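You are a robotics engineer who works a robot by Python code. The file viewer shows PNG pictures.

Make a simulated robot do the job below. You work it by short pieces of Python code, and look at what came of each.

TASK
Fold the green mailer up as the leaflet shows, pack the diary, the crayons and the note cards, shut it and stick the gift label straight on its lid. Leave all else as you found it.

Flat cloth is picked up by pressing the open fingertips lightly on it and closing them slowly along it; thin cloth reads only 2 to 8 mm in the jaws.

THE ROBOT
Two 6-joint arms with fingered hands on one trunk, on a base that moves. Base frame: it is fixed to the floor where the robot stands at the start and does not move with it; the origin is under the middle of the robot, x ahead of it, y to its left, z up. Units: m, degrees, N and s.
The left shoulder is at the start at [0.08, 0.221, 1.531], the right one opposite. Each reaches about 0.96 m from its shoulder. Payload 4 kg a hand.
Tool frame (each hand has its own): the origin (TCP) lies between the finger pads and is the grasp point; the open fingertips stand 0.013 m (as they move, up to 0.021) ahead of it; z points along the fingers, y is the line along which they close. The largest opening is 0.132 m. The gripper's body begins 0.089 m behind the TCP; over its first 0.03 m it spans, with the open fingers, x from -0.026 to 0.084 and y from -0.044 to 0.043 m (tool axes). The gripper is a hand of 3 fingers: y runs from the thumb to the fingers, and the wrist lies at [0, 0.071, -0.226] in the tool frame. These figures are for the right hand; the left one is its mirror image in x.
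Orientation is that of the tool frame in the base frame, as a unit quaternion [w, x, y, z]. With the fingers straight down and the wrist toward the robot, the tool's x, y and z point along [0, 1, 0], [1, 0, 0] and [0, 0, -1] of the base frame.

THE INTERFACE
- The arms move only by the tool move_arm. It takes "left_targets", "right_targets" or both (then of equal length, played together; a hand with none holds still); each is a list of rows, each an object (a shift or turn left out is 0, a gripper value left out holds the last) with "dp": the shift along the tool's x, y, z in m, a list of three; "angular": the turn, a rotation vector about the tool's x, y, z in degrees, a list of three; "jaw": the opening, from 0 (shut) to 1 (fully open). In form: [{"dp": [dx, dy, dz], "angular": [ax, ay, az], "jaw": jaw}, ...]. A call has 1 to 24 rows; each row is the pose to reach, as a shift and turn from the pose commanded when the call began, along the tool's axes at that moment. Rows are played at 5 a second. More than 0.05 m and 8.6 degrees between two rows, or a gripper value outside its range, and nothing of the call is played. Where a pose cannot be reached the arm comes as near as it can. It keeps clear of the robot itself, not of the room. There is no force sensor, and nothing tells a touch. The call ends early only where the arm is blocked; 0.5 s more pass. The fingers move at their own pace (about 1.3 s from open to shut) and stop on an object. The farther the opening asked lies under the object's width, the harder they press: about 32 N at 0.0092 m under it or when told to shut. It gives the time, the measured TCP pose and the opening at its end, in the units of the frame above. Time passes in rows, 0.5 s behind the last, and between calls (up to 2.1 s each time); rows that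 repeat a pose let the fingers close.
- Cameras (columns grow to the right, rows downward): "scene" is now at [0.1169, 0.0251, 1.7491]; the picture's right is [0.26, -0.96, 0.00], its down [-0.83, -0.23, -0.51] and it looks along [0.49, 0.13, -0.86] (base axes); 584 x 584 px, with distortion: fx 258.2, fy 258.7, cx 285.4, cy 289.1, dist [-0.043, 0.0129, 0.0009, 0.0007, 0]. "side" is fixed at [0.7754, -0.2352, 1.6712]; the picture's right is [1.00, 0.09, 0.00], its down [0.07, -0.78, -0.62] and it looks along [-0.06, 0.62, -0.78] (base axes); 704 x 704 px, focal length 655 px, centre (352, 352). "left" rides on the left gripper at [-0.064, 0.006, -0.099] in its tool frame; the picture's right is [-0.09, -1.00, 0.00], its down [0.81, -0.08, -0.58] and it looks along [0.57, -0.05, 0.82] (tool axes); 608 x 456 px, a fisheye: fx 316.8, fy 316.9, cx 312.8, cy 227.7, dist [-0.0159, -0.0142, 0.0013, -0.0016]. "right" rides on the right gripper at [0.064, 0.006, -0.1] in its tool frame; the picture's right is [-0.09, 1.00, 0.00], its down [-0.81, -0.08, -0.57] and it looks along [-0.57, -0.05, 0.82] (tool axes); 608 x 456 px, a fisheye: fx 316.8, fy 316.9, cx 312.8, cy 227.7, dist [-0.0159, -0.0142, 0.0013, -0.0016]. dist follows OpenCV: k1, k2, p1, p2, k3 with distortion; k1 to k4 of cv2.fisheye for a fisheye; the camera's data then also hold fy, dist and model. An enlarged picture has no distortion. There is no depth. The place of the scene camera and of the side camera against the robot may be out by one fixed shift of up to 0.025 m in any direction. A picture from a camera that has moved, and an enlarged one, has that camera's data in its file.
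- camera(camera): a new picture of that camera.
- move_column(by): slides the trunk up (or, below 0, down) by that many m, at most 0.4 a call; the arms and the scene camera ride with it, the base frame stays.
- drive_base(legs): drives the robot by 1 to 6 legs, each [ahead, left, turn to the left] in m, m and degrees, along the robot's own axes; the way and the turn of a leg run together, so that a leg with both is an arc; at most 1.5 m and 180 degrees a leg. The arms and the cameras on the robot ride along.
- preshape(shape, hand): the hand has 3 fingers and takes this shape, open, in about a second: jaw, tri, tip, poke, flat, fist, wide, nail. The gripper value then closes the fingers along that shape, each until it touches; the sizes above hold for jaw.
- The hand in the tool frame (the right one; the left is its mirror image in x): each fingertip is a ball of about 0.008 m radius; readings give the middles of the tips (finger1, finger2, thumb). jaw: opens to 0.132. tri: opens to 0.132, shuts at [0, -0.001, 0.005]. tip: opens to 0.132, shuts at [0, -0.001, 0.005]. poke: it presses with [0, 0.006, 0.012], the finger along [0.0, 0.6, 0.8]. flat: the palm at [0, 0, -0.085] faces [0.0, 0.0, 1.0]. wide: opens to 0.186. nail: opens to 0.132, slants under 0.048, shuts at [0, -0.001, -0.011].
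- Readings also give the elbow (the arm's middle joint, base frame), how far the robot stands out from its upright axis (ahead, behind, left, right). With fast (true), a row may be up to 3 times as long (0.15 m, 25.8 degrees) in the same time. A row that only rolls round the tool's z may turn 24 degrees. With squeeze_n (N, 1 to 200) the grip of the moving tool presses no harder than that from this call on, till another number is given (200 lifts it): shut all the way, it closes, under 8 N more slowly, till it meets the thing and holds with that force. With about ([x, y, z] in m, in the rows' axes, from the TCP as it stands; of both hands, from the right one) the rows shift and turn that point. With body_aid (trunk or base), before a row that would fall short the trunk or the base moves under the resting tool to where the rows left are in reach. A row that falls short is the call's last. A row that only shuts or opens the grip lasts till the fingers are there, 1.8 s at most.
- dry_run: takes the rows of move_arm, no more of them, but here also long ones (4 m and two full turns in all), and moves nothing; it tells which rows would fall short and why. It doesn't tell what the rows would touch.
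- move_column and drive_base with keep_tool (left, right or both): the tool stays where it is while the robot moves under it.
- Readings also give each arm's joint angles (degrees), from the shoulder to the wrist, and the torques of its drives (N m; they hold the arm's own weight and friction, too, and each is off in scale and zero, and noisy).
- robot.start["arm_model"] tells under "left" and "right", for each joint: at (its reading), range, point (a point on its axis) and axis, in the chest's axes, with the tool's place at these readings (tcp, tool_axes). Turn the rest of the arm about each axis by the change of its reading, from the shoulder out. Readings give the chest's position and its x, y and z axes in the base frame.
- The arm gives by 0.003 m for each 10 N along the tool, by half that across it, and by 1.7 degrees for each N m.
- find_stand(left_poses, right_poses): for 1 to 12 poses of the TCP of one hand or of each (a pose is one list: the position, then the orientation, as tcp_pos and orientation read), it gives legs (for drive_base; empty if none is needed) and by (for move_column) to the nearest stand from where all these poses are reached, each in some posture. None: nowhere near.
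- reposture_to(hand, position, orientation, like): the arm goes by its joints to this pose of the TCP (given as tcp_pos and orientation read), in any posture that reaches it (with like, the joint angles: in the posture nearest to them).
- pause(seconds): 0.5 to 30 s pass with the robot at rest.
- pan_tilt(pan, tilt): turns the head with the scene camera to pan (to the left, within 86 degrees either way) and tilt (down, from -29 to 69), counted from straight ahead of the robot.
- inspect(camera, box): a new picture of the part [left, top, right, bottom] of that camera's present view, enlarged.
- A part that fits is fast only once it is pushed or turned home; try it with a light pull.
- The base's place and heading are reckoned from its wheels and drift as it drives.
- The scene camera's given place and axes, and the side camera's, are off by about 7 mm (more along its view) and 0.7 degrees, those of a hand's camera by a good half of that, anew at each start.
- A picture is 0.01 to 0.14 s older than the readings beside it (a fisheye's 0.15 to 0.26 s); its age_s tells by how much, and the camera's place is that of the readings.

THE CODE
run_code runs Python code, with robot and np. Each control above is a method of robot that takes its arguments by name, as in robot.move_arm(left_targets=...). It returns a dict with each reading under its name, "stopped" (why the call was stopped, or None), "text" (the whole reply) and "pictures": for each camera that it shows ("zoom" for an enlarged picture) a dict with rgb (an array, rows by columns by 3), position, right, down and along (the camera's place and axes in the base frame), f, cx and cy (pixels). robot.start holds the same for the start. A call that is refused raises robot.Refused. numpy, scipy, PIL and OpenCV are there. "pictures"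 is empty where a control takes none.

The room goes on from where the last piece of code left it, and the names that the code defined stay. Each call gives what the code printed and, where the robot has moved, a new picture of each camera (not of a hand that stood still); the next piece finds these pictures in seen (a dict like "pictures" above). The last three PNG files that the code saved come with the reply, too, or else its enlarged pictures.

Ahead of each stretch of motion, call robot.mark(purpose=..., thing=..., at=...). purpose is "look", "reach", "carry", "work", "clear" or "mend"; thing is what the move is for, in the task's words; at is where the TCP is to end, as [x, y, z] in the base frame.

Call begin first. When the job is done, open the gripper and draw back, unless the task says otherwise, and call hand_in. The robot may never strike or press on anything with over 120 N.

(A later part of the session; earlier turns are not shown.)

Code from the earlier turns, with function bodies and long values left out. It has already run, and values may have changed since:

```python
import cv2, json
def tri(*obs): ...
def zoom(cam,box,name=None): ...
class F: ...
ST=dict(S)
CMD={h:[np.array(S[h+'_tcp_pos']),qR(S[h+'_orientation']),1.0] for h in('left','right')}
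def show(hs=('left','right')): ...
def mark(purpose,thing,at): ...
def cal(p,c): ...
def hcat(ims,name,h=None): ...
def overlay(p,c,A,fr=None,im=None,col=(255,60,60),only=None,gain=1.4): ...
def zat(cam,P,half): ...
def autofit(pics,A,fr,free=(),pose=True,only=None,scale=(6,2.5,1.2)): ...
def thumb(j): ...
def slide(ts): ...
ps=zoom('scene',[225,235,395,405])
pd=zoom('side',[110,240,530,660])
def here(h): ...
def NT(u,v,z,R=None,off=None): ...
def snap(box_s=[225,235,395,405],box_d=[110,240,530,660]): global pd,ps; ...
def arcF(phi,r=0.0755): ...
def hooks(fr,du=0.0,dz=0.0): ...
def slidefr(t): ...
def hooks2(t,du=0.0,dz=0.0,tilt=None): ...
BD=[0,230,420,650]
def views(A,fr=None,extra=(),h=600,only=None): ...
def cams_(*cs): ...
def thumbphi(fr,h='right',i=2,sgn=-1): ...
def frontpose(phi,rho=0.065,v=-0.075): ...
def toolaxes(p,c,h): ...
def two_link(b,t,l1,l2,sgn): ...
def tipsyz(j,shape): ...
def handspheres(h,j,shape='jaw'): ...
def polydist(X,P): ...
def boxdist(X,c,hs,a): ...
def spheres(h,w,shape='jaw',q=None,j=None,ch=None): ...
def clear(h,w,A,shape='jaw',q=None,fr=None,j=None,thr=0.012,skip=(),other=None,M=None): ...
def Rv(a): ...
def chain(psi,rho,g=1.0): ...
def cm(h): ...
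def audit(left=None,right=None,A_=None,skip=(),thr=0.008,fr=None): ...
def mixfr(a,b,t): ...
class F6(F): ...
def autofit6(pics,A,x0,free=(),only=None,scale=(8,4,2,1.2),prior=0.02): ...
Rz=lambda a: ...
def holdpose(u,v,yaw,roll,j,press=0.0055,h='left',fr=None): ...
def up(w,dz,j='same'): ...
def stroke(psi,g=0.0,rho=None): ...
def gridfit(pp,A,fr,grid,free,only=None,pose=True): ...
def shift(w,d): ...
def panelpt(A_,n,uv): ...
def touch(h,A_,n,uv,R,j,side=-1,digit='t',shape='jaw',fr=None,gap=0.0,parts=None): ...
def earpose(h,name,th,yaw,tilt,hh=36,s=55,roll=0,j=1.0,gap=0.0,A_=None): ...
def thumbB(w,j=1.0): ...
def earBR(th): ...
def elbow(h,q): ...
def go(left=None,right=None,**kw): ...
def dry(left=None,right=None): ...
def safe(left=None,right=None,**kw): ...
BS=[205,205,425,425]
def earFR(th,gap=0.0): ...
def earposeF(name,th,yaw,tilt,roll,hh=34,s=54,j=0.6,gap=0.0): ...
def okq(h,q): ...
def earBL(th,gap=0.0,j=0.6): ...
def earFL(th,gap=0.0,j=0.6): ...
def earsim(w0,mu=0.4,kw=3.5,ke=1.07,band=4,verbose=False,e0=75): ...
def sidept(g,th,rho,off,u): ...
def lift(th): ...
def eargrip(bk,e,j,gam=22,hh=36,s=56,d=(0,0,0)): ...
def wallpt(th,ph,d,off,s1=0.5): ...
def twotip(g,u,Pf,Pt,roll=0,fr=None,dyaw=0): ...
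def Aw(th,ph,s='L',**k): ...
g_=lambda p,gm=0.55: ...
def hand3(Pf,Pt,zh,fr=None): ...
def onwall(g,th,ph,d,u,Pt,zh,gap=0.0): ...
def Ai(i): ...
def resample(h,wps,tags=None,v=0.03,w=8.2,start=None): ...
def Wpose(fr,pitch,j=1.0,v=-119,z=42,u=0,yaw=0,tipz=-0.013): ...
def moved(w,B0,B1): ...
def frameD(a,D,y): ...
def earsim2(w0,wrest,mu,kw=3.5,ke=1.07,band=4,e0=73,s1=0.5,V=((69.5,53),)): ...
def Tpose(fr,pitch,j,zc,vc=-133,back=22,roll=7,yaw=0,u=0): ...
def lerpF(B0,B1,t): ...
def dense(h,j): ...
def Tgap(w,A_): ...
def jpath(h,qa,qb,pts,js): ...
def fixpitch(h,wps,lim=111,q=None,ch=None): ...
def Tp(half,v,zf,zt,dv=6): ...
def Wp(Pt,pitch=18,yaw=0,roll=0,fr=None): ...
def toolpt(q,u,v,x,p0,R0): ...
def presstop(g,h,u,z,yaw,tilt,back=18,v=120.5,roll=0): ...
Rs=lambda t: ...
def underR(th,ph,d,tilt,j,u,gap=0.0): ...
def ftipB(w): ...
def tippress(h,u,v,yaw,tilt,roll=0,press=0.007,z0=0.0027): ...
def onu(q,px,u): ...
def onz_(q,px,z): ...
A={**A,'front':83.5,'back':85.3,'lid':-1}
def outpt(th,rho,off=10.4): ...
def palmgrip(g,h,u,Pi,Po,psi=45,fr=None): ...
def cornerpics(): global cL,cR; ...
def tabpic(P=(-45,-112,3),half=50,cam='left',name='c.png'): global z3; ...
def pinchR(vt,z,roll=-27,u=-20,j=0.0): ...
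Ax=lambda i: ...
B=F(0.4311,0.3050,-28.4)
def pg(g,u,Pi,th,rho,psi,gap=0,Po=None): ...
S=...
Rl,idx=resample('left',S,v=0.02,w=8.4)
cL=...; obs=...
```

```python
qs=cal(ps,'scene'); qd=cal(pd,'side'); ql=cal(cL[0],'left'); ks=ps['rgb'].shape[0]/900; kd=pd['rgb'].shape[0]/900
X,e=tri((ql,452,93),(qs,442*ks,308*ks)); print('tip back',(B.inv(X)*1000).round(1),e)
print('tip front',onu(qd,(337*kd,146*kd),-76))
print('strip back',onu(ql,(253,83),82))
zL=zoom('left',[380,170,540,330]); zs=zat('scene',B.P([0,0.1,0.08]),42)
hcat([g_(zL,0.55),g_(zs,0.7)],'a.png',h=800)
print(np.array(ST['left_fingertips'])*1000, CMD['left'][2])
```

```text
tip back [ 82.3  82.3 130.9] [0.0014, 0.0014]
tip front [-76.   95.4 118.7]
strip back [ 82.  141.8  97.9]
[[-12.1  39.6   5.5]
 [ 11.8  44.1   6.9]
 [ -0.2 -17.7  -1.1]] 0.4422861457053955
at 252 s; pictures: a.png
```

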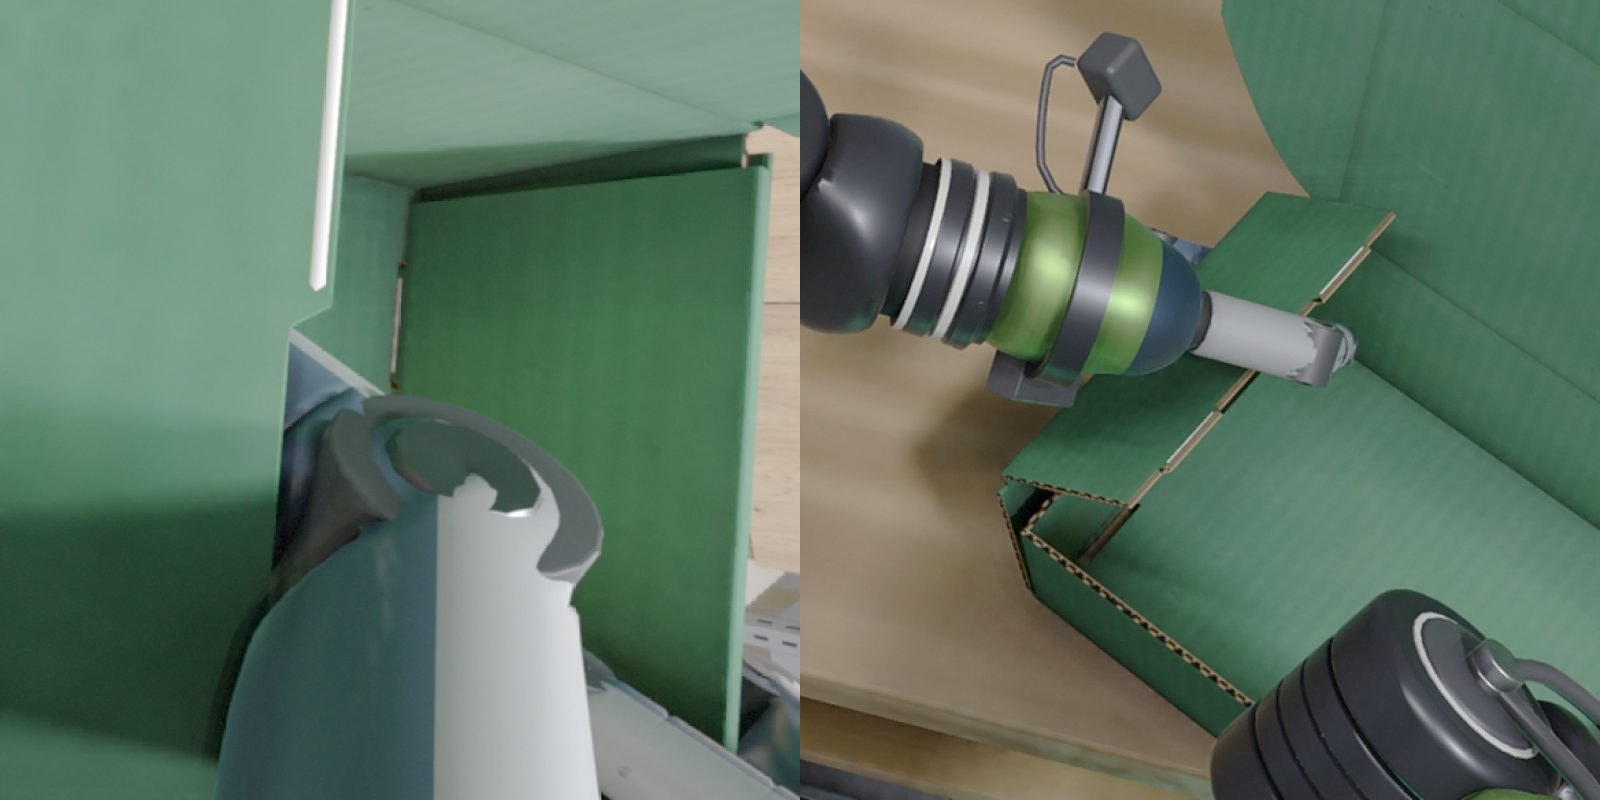

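```python
S=[pg(1,45,(47,86),90,59,35,gap=0),pg(1,45,(28,80),90,57,35,gap=1),pg(1,45,(11,76),90,56,35,gap=1),pg(1,45,(0,74),90,56,35,gap=1)]
Rl,idx=resample('left',S,v=0.02,w=8.4)
for w,i in zip(Rl,idx): print(ftipB(w),(B.inv(w[0]+w[1]@thumb(w[2]))*1000).round(1),round(w[2],2))
def leftpics():
    global obs,cL
    obs=snap(BS,BD); cL=cams_('left')[0]
    hcat([overlay(ps,'scene',A),overlay(pd,'side',A)],'a.png',h=900)
    hcat([cv2.resize(overlay(cL[0],'left',A,gain=1.5),None,fx=2,fy=2)],'b.png')
if safe(Rl,None,A_=lambda i:Aw(85,109,'L',earFL=90,earBL=90)):
    mark('mend','green mailer: left side wall',Rl[-1][0])
    r=go(left=Rl); show(['right'])
    A.update(sideL=85,topL=45,innerL=58); leftpics()
```

```text
[ 45.  137.3  60.3] [44.4 47.6 86.7] 0.58
[ 45.  137.8  58.3] [44.4 28.6 80.7] 0.72
[ 45.  137.4  57.3] [44.4 11.5 76.7] 0.84
[ 45.  137.2  57.3] [44.4  0.5 74.8] 0.92
left 4 rows; min margin 32 err 0.0 min elbow 78.0 max step 7.0 end [ -5.   3.  83.  57. -76.  51.]
  near (mm,row): {'l:ftip/earBL': (3, 0), 'l:fing/sideL': (-8, 3), 'l:ftip/sideL': (-5, 0), 'l:fing/earBL': (4, 3), 'l:fing/innerL': (-1, 3)}
left B [40.8 68.6 68.6] err(mm,B) [-1.3 -0.9 -1.1] ang 0.13 open 0.1262 q [ -5.   3.  83.  57. -76.  51.] tq [ 1.7  9.5  9.3  0.8 -0.2  0.1]
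   tips B [[52.6, 147.5, 62.9], [32.3, 147.1, 50.0], [43.1, -0.6, 74.0]]
right B [ -21.9 -122.1   23.4] err(mm,B) [-1.3 -0.6  2.4] ang 0.37 open 0.0105 q [ -39.   -2.   85.  -40. -108.  -22.] tq [-0.9  8.2  7.5 -0.3  0.6 -0.1]
   tips B [[-31.3, -112.7, 14.6], [-9.9, -114.4, 26.7], [-20.1, -135.4, 20.0]]
at 254 s; pictures: scene, left, side, a.png, b.png
```

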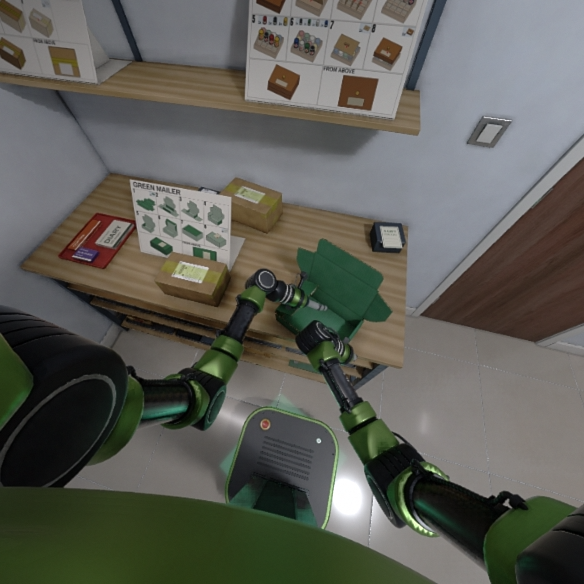

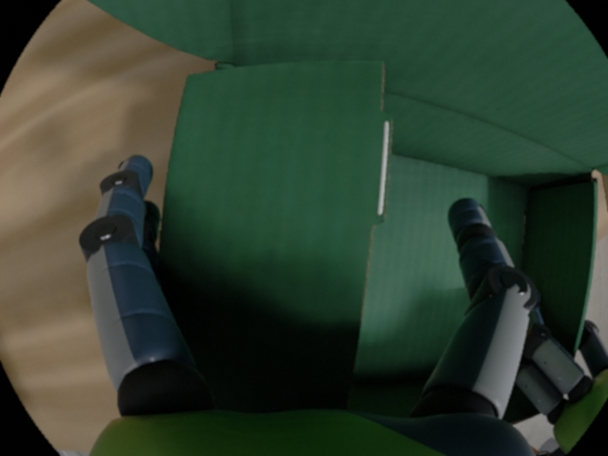

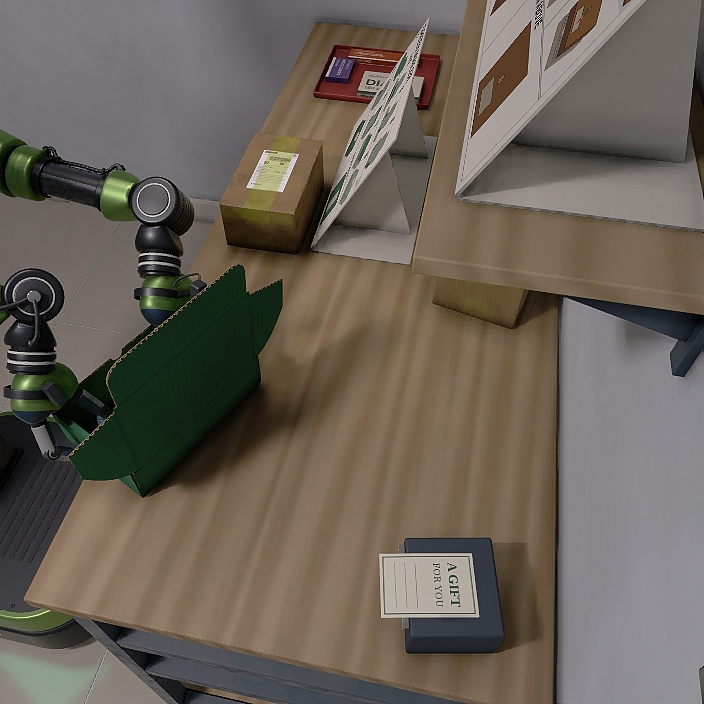

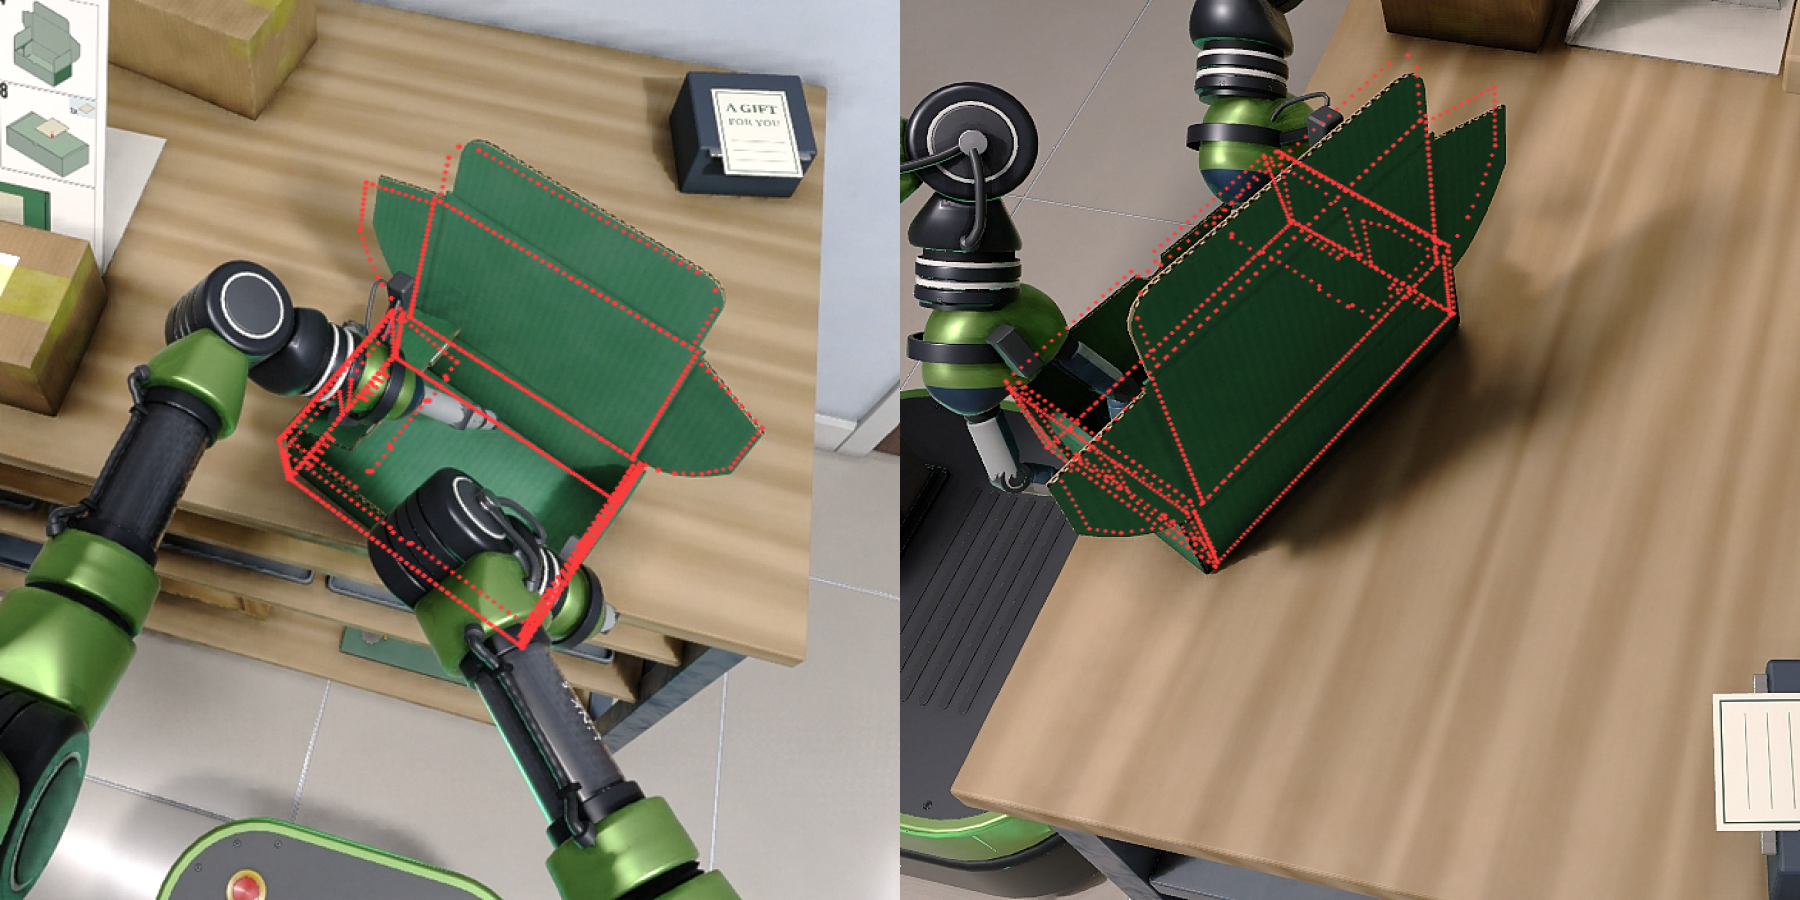

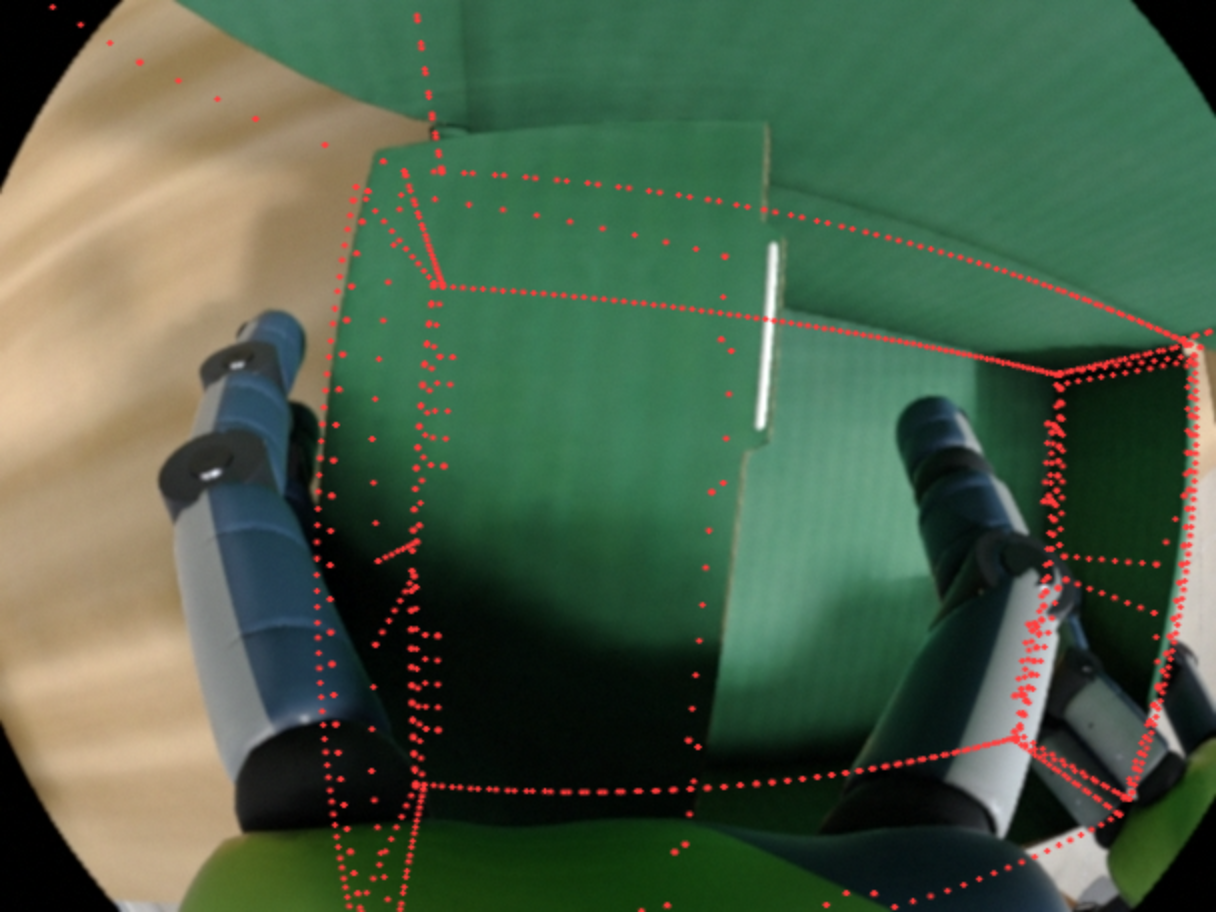

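```python
fr3,A3=autofit(obs+[cL],A,B,free=('front','back','lid','wingR','wingL'),pose=True,only=('base','front','back','lid','wing','tuck'),scale=(12,6,3,1.2))
fr6,A6=autofit6(obs+[cL],A3,[*fr3.o,fr3.a,0,0],free=('front','back','lid','wingR','wingL'),only=('base','front','back','lid','wing','tuck'),scale=(4,2,1.2))
print((B.inv(fr3.o)*1000).round(1),fr3.a-B.a)
B=fr3; A.update({k:A3[k] for k in('front','back','lid','wingR','wingL')})
ql=cal(cL[0],'left'); print('tip',onu(ql,(383,62),76),'strip',onu(ql,(188,76),82))
A.update(sideL=82,topL=42,innerL=50); leftpics(); show()
```

```text
fit [0.4348 0.3033 0.8012] -30.88 {'front': np.float64(86.2), 'back': np.float64(86.2), 'lid': np.float64(-2.1), 'wingR': np.float64(2.6), 'wingL': np.float64(-2.4)} inl 0.39
fit6 [ 4.348e+02  3.020e+02  8.017e+02 -3.050e+01  1.500e+00 -1.000e-01] {'front': 85.5, 'back': 87.5, 'lid': -1.6, 'wingR': 5.2, 'wingL': -2.9} inl 0.4
[4.1 0.3 0. ] -2.478496529242083
tip [ 76.   66.6 115. ] strip [ 82.  134.   73.4]
left B [33.7 69.8 68.6] err(mm,B) [-1.3 -1.  -1.1] ang 0.13 open 0.1262 q [ -5.   3.  83.  57. -76.  51.] tq [ 1.7  9.5  9.3  0.8 -0.2  0.1]
   tips B [[42.1, 149.2, 62.9], [21.9, 147.9, 50.0], [39.0, 0.8, 74.0]]
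right B [ -20.6 -123.4   23.4] err(mm,B) [-1.3 -0.6  2.4] ang 0.37 open 0.0105 q [ -39.   -2.   85.  -40. -108.  -22.] tq [-0.9  8.2  7.5 -0.3  0.6 -0.1]
   tips B [[-30.4, -114.4, 14.6], [-9.0, -115.1, 26.7], [-18.3, -136.6, 20.0]]
at 254 s; pictures: a.png, b.png
```

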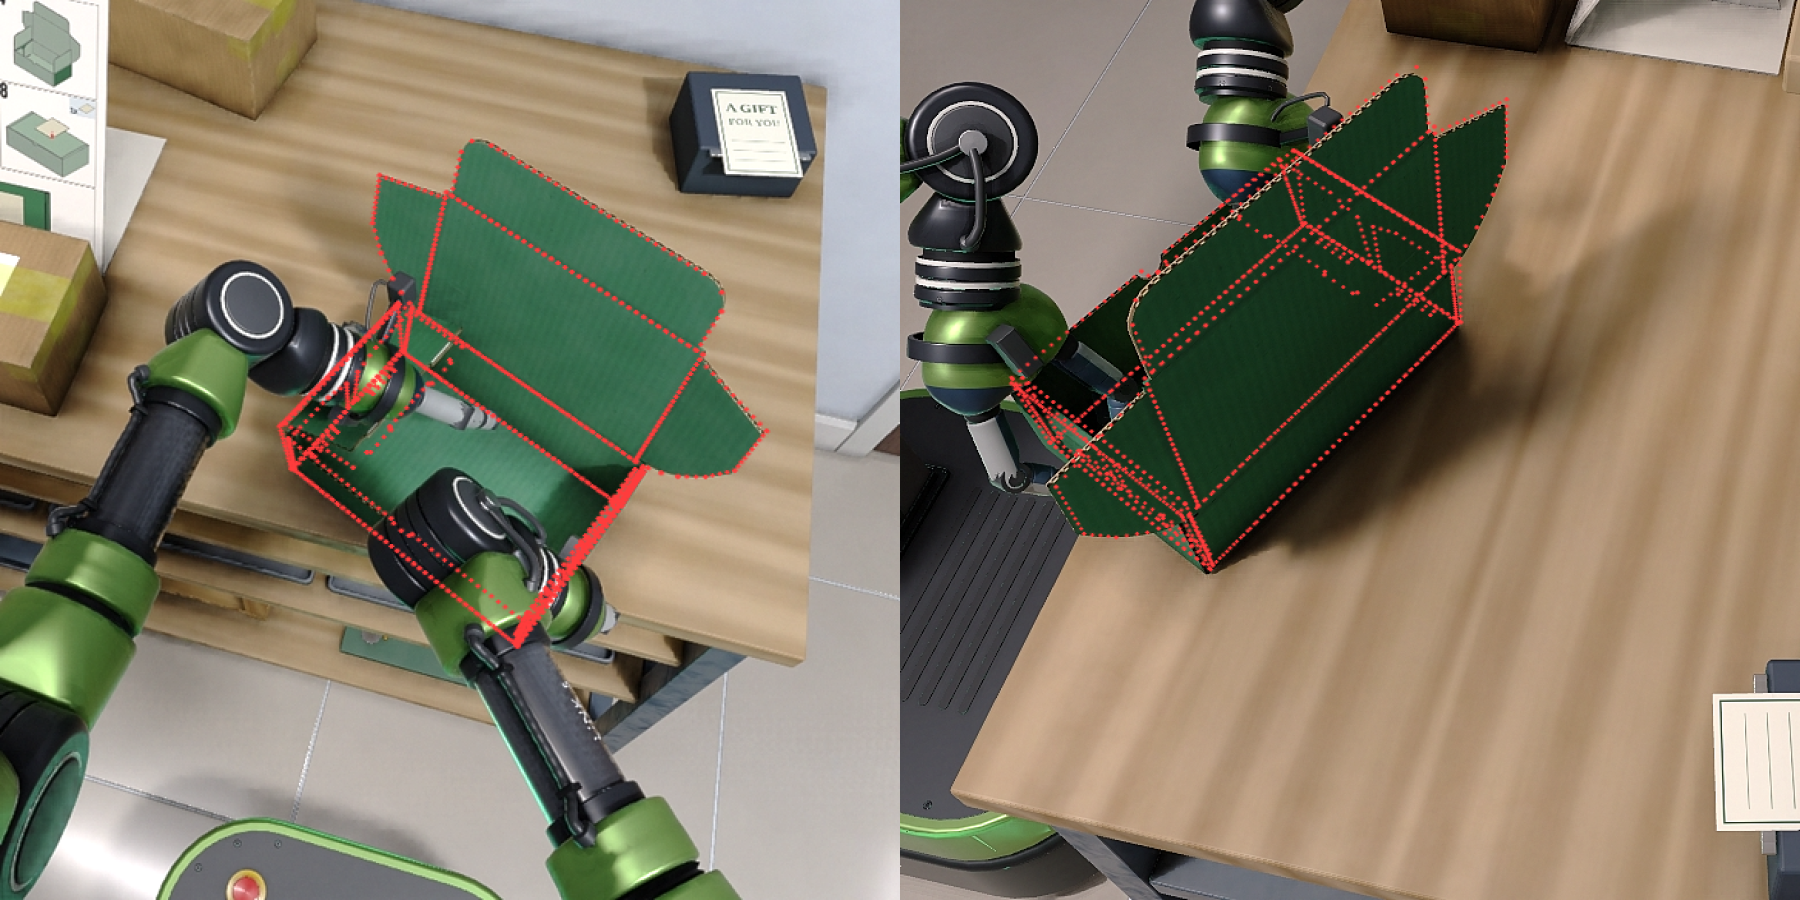

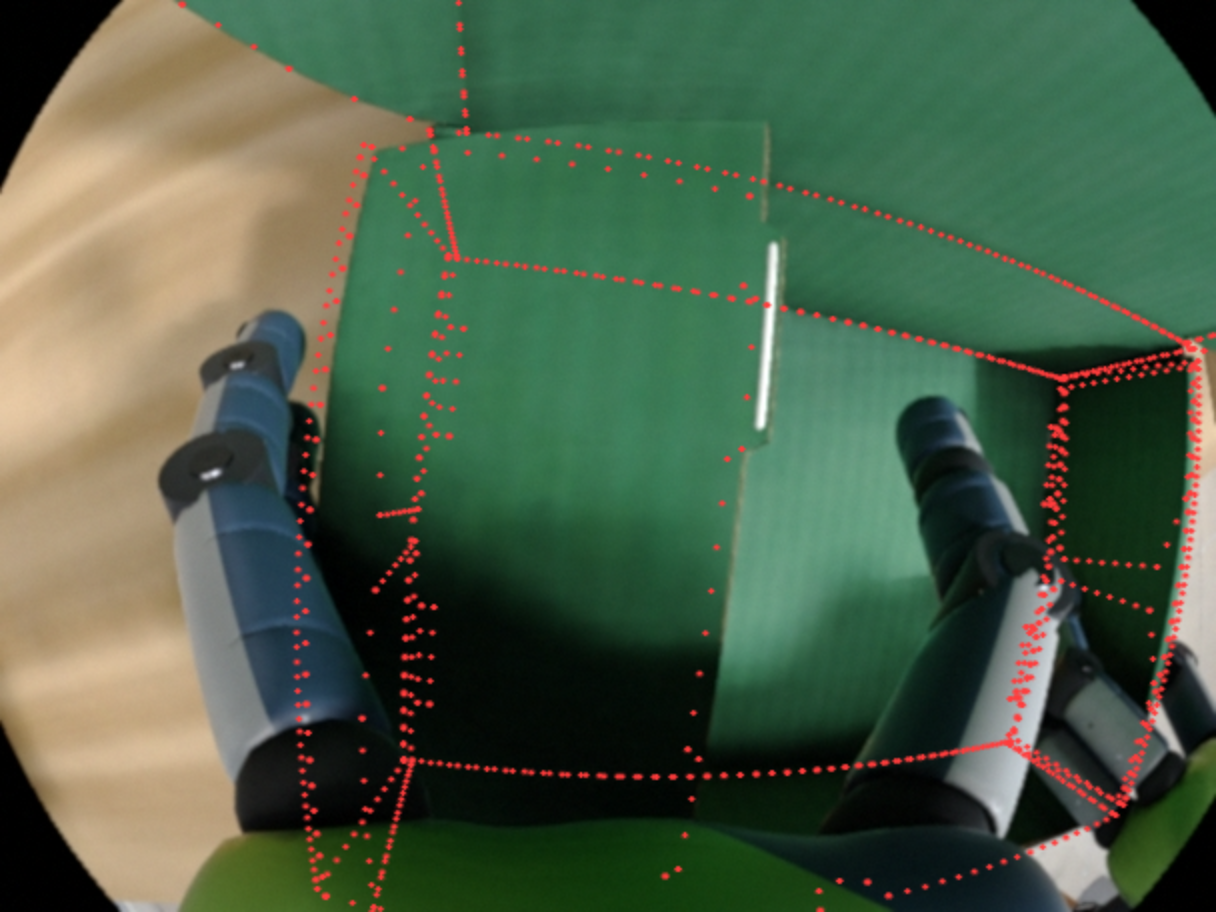

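```python
A.update(sideL=85,topL=32,innerL=35)
def polar(a,L,Pf=(137,59)): return (Pf[0]-L*np.cos(np.radians(a)),Pf[1]+L*np.sin(np.radians(a)))
S=[(85,67,pg(1,40,polar(a,L),90,rho,35,gap=gp)) for a,L,rho,gp in[(14,132,57,1),(22,124,58,0),(30,117,59,-1),(38,113,60,-2),(45,106,60,-3),(48,88,60,-3)]]
for ph,d,rho in[(70,44,60),(82,44,60),(94,44,60),(106,45,59),(116,46,58),(126,47,56)]: S.append((88,ph,pg(1,40,wallpt(88,ph,d,10.4),90,rho,35,gap=-3.5)))
Rl,idx=resample('left',[s[2] for s in S],v=0.02,w=8.5)
for w,i in zip(Rl,idx): print(S[i][:2],ftipB(w),(B.inv(w[0]+w[1]@thumb(w[2]))*1000).round(1),round(w[2],2))
ok=audit(Rl,None,A_=lambda i:Aw(S[idx[i]][0],S[idx[i]][1],'L'),thr=0.012); print(ok)
```

```text
(85, 67) [ 40.  138.1  58.3] [39.4  9.5 91.6] 0.88
(85, 67) [ 40.  138.1  59.3] [ 39.4  22.7 106. ] 0.82
(85, 67) [ 40.  138.1  60.3] [ 39.4  36.4 118. ] 0.76
(85, 67) [ 40.  138.1  61.3] [ 39.3  48.7 128.9] 0.72
(85, 67) [ 40.  138.1  61.3] [ 39.3  62.8 134.2] 0.67
(85, 67) [ 40.  138.5  61.3] [ 39.3  78.9 124.6] 0.53
(88, 70) [ 40.  137.6  61.3] [ 39.3  88.8 108.8] 0.39
(88, 82) [ 40.  137.1  61.3] [ 39.4  86.1 104.6] 0.38
(88, 82) [ 40.  136.5  61.3] [ 39.3  83.6 100.3] 0.37
(88, 94) [ 40.  136.   61.3] [39.4 81.8 95.6] 0.36
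(88, 94) [ 40.  135.3  61.3] [39.4 80.2 90.9] 0.35
(88, 106) [ 40.  134.3  60.3] [39.4 77.8 80.9] 0.33
(88, 116) [ 40.  133.4  59.3] [39.4 77.3 72.1] 0.31
(88, 126) [ 40.  132.5  57.3] [39.4 78.4 63.2] 0.29
left 14 rows; min margin 20 err 0.0 min elbow 51.0 max step 7.0 end [ -0.   6.  79.  56. -81.  46.]
  near (mm,row): {'l:fing/earBL': (6, 0), 'l:ftip/earBL': (-1, 6), 'l:fing/sideL': (-3, 0), 'l:ftip/sideL': (-8, 4), 'l:fing/innerL': (2, 0), 'l:ftip/innerL': (9, 12), 'l:ttip/innerL': (1, 6), 'l:thumb/innerL': (11, 3)}
True
at 254 s; pictures: none, as the robot has not moved
```

```python
def qjaw(h,rows,anchor='f',step=0.027):
    """hold the jaw until it must change by more than 3.5 mm; keep the fingers (or thumb) where they were planned"""
    j=CMD[h][2]; out=[]
    for p,R,jj in rows:
        if jj is None or abs(jj-j)>=step or (jj==0 and j>0): j=j if jj is None else jj; out.append([p,R,j]); continue
        k={'f':0.066,'t':-0.0655,'m':0}[anchor]; out.append([p+R[:,1]*k*(jj-j),R,j])
    return out
Rl=qjaw('left',Rl); print([round(w[2],3) for w in Rl])
if safe(Rl,None,A_=lambda i:Aw(S[idx[i]][0],S[idx[i]][1],'L')):
    mark('work','green mailer: left inner wall',Rl[-1][0])
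    r=go(left=Rl); show(['right'])
    A.update(sideL=88,topL=58,innerL=66); leftpics()
```

```text
[0.883, 0.819, 0.761, 0.725, 0.669, 0.533, 0.39, 0.39, 0.39, 0.36, 0.36, 0.329, 0.329, 0.286]
left 14 rows; min margin 20 err 0.0 min elbow 51.0 max step 7.0 end [ -0.   6.  79.  56. -81.  46.]
  near (mm,row): {'l:fing/earBL': (6, 0), 'l:ftip/earBL': (-1, 6), 'l:fing/sideL': (-3, 0), 'l:ftip/sideL': (-8, 4), 'l:fing/innerL': (2, 0), 'l:ttip/innerL': (1, 6)}
left B [ 37.5 106.6  64.2] err(mm,B) [0.4 0.4 0.3] ang 0.28 open 0.04 q [ -0.   6.  79.  56. -81.  46.] tq [-0.6  8.2  6.4  1.  -1.1  0.2]
   tips B [[50.5, 140.5, 64.0], [30.8, 140.6, 50.0], [38.5, 87.6, 63.1]]
right B [ -19.7 -123.7   22.2] err(mm,B) [-0.4 -0.9  1.2] ang 0.3 open 0.0101 q [ -39.   -2.   85.  -40. -108.  -22.] tq [-1.4  9.4  7.6 -0.3  1.   0. ]
   tips B [[-29.6, -114.7, 13.4], [-8.1, -115.5, 25.5], [-17.4, -136.9, 18.8]]
at 258 s; pictures: scene, left, side, a.png, b.png
```

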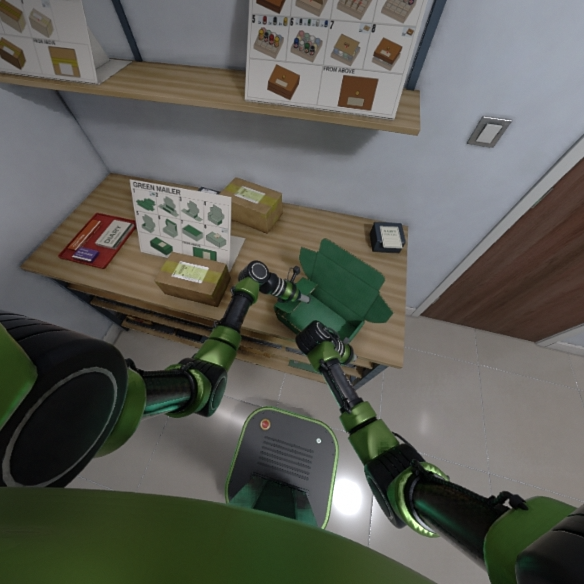

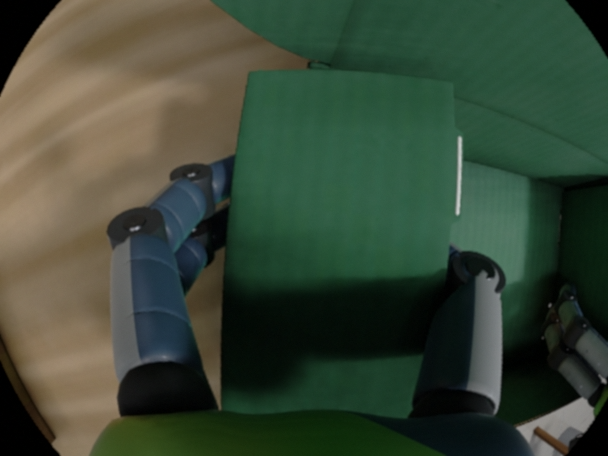

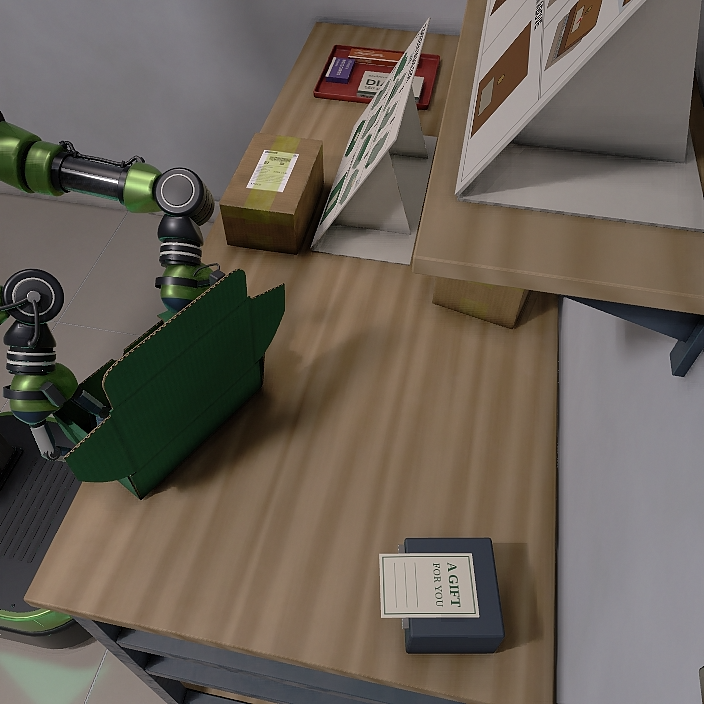

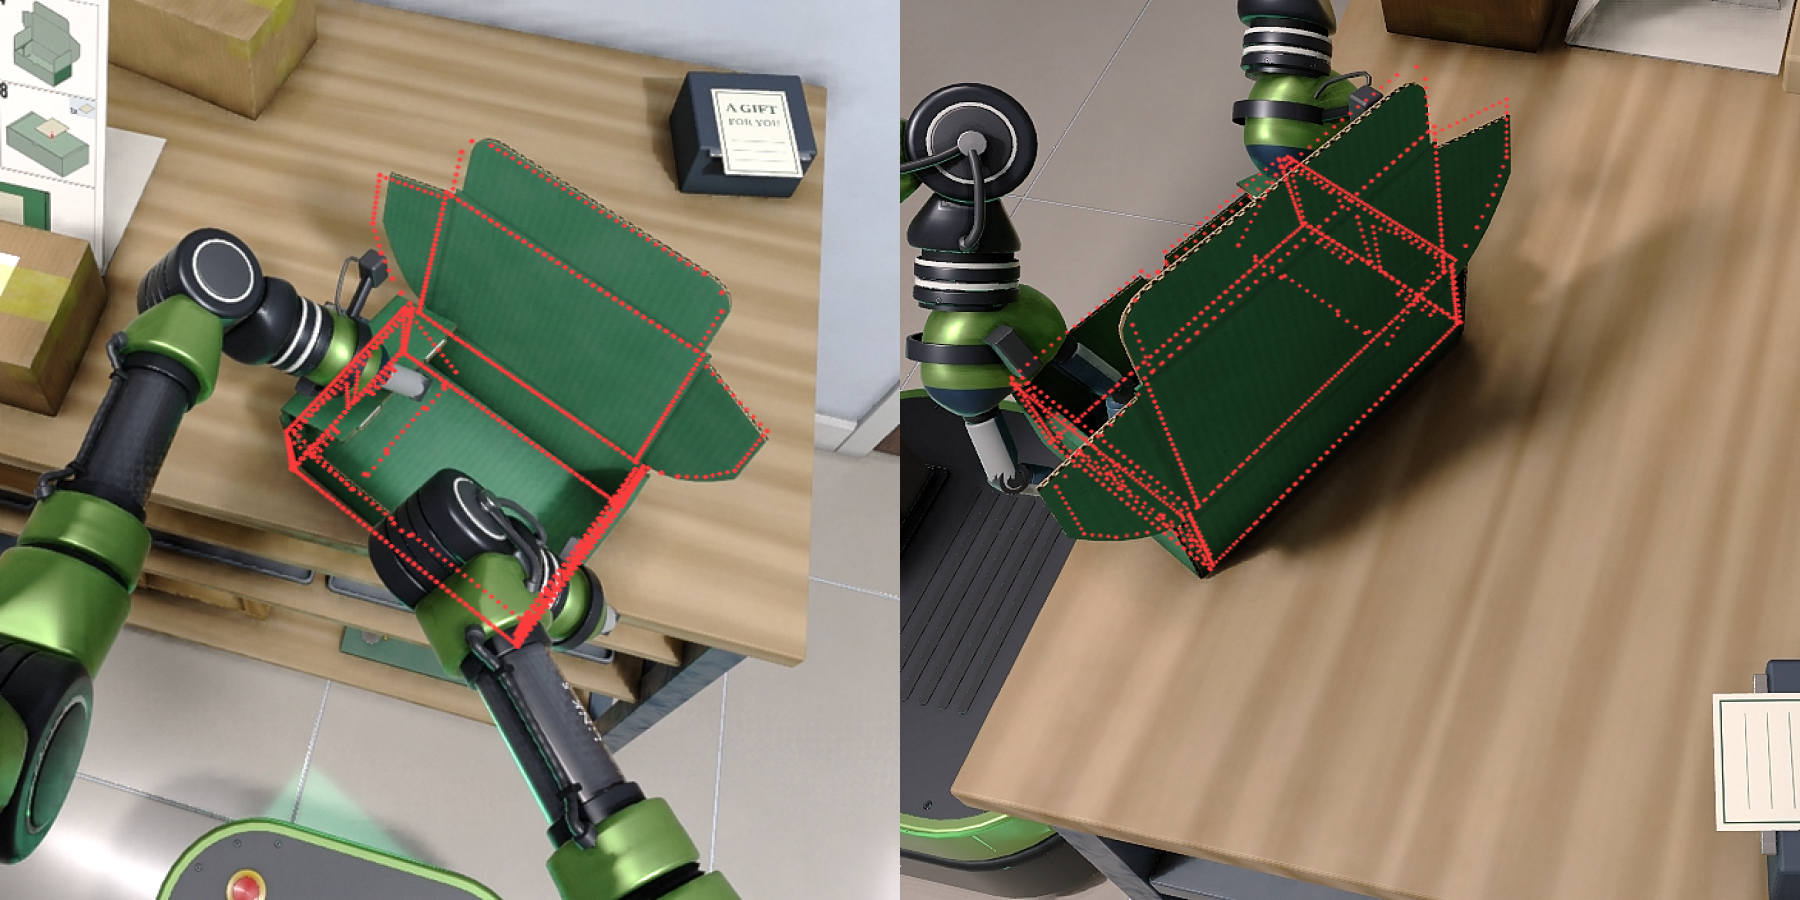

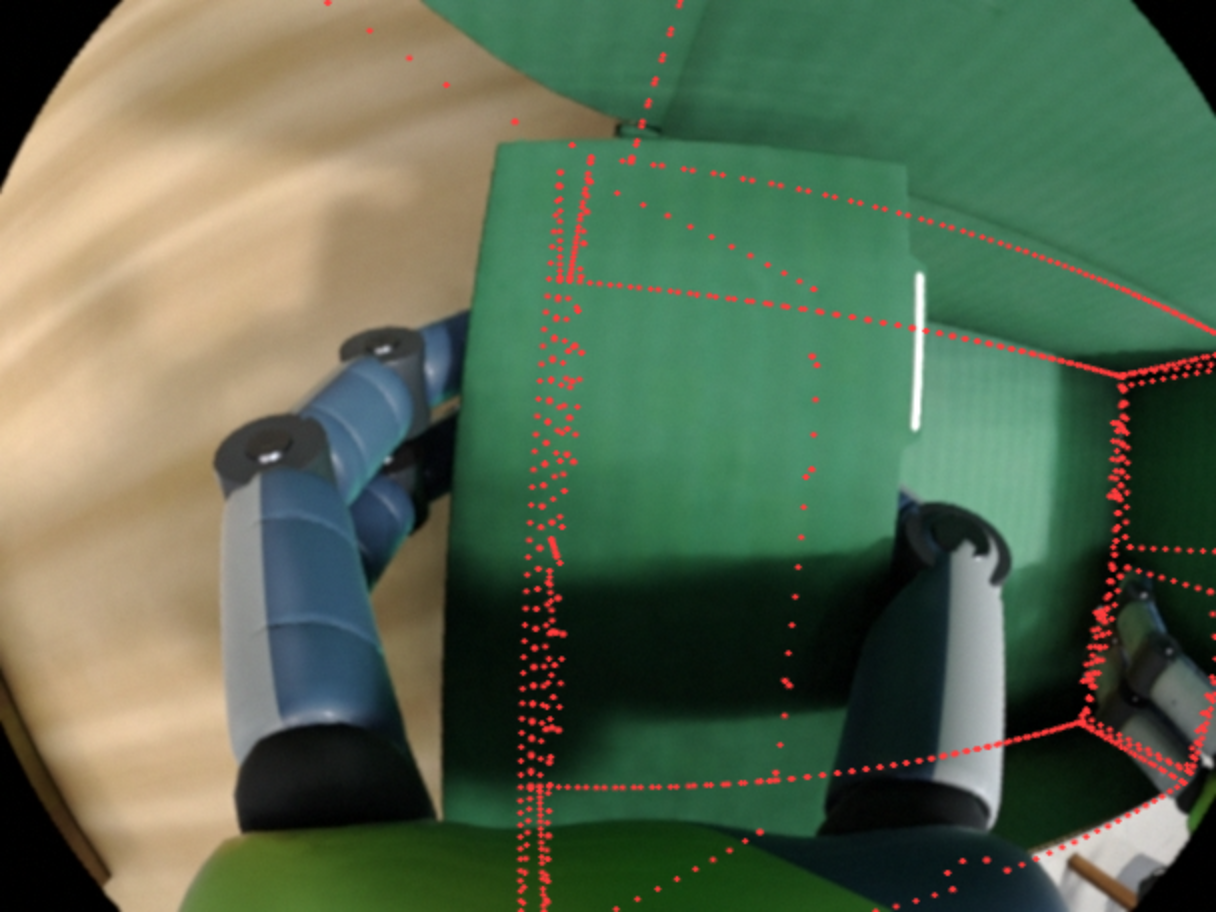

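```python
fr6,A6=autofit6(obs+[cL],A,[*B.o,B.a,2,0],free=('front','back','lid','wingR','wingL'),only=('base','front','back','lid','wing','tuck'),scale=(12,6,3,1.2))
for P in[(0,126,0),(0,-126,0),(81,126,0),(-81,126,0),(-81,-126,0),(81,-126,0)]: print(P,(B.inv(fr6.P(np.array(P)/1000))*1000).round(1))
ql=cal(cL[0],'left'); qs=cal(ps,'scene'); ks=ps['rgb'].shape[0]/900
X,e=tri((ql,453,82.5),(qs,456*ks,323*ks)); print('tip back',(B.inv(X)*1000).round(1),e)
X,e=tri((ql,249,72),(qs,397*ks,295*ks)); print('strip back',(B.inv(X)*1000).round(1),e)
hcat([overlay(ps,'scene',{**A6,'sideL':72,'topL':45,'innerL':50},fr=fr6),overlay(pd,'side',A6,fr=fr6)],'a.png',h=900)
```

```text
fit6 [ 4.367e+02  2.959e+02  8.106e+02 -3.250e+01  8.600e+00 -3.000e-01] {'front': 89.9, 'back': 94.5, 'lid': -1.4, 'wingR': 7.7, 'wingL': -1.7} inl 0.37
(0, 126, 0) [  8.8 120.6   8.6]
(0, -126, 0) [   2.1 -131.3   10.1]
(81, 126, 0) [ 88.9 118.4  -3.5]
(-81, 126, 0) [-71.2 122.8  20.8]
(-81, -126, 0) [ -78.  -129.1   22.2]
(81, -126, 0) [  82.1 -133.5   -2. ]
tip back [ 80.9  72.6 107.8] [0.0007, 0.0007]
strip back [ 87.1 141.1  78.5] [0.0003, 0.0003]
at 258 s; pictures: a.png
```

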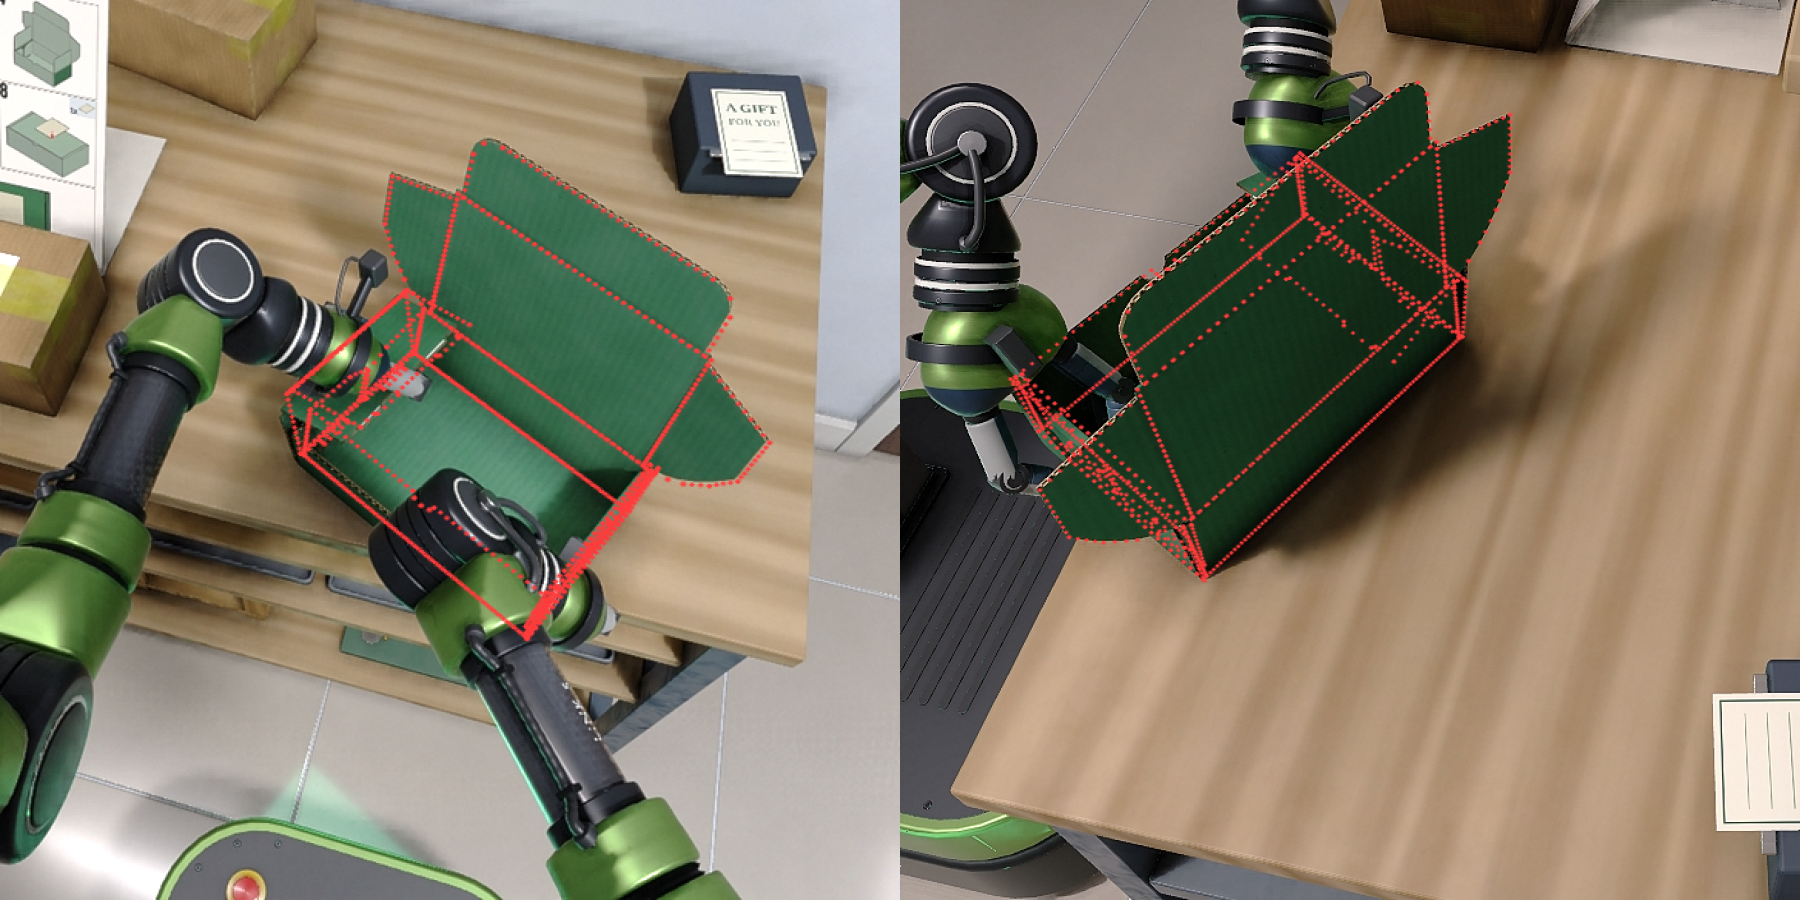

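```python
Bo=B
fr3,A3=autofit(obs+[cL],{**A,'front':86,'back':86.5},F(0.436,0.298,-32.4),free=('front','back','lid','wingR','wingL'),pose=True,only=('base','front','back','lid','wing','tuck'),scale=(5,3,1.2))
B=fr3; A.update({k:A3[k] for k in('front','back','lid','wingR','wingL')}); show()
def pa(a,L,zf=58,vf=129,u=36,psi=35): return pg(1,u,(vf-L*np.cos(np.radians(a)),zf+L*np.sin(np.radians(a))),90,0,psi,Po=(vf,zf))
S=[pa(7,78,57,135),pa(8,98,57,134),pa(9,118,57,133),pa(12,134,57,133)]+[pa(a,134,57,vf) for a,vf in[(20,132),(28,131),(36,130),(44,130),(51,130),(57,130)]]
Rl,idx=resample('left',S,v=0.025,w=8.5); Rl=qjaw('left',Rl)
for w in Rl: print(ftipB(w),(B.inv(w[0]+w[1]@thumb(w[2]))*1000).round(1),round(w[2],2))
ok=audit(Rl,None,A_=Aw(85,72,'L'),thr=0.014); print(ok)
A.update(sideL=74,topL=38,innerL=45); leftpics()
```

```text
fit [0.436  0.2988 0.8012] -32.22 {'front': np.float64(86.1), 'back': np.float64(85.9), 'lid': np.float64(-1.5), 'wingR': np.float64(4.3), 'wingL': np.float64(-3.7)} inl 0.41
left B [ 31.6 110.6  64.2] err(mm,B) [0.4 0.4 0.3] ang 0.28 open 0.04 q [ -0.   6.  79.  56. -81.  46.] tq [-0.6  8.2  6.4  1.  -1.1  0.2]
   tips B [[43.8, 144.8, 64.0], [24.1, 144.4, 50.0], [33.0, 91.6, 63.1]]
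right B [ -20.2 -121.    22.2] err(mm,B) [-0.4 -0.9  1.2] ang 0.3 open 0.0101 q [ -39.   -2.   85.  -40. -108.  -22.] tq [-1.4  9.4  7.6 -0.3  1.   0. ]
   tips B [[-30.3, -112.2, 13.4], [-8.8, -112.5, 25.5], [-17.6, -134.1, 18.8]]
[ 36. 135.  57.] [35.4 58.1 67.3] 0.46
[ 36. 134.  57.] [35.4 37.5 71.4] 0.61
[ 36. 133.  57.] [35.4 17.  76.2] 0.77
[ 36. 133.  57.] [35.4  2.5 85.6] 0.89
[ 36. 132.  57.] [ 35.4   6.7 103.4] 0.89
[ 36. 131.  57.] [ 35.4  13.4 120.4] 0.89
[ 36. 130.  57.] [ 35.3  22.4 136.1] 0.89
[ 35.9 130.1  56.9] [ 35.4  28.2 143.3] 0.89
[ 36. 130.  57.] [ 35.3  34.4 150.3] 0.89
[ 36. 130.  57.] [ 35.3  46.4 161.2] 0.89
[ 36. 130.  57.] [ 35.2  57.8 169.4] 0.89
left 11 rows; min margin 20 err 0.0 min elbow 51.0 max step 8.0 end [ 10.  12.  51. 106. -95.  37.]
  near (mm,row): {'l:fing/earBL': (-3, 10), 'l:ftip/earBL': (-9, 9), 'l:fing/sideL': (-9, 3), 'l:ftip/sideL': (-9, 4), 'l:fing/innerL': (-2, 3), 'l:thumb/innerL': (1, 0), 'l:ftip/innerL': (10, 0), 'l:fing/earFL': (7, 10)}
True
at 258 s; pictures: a.png, b.png
```

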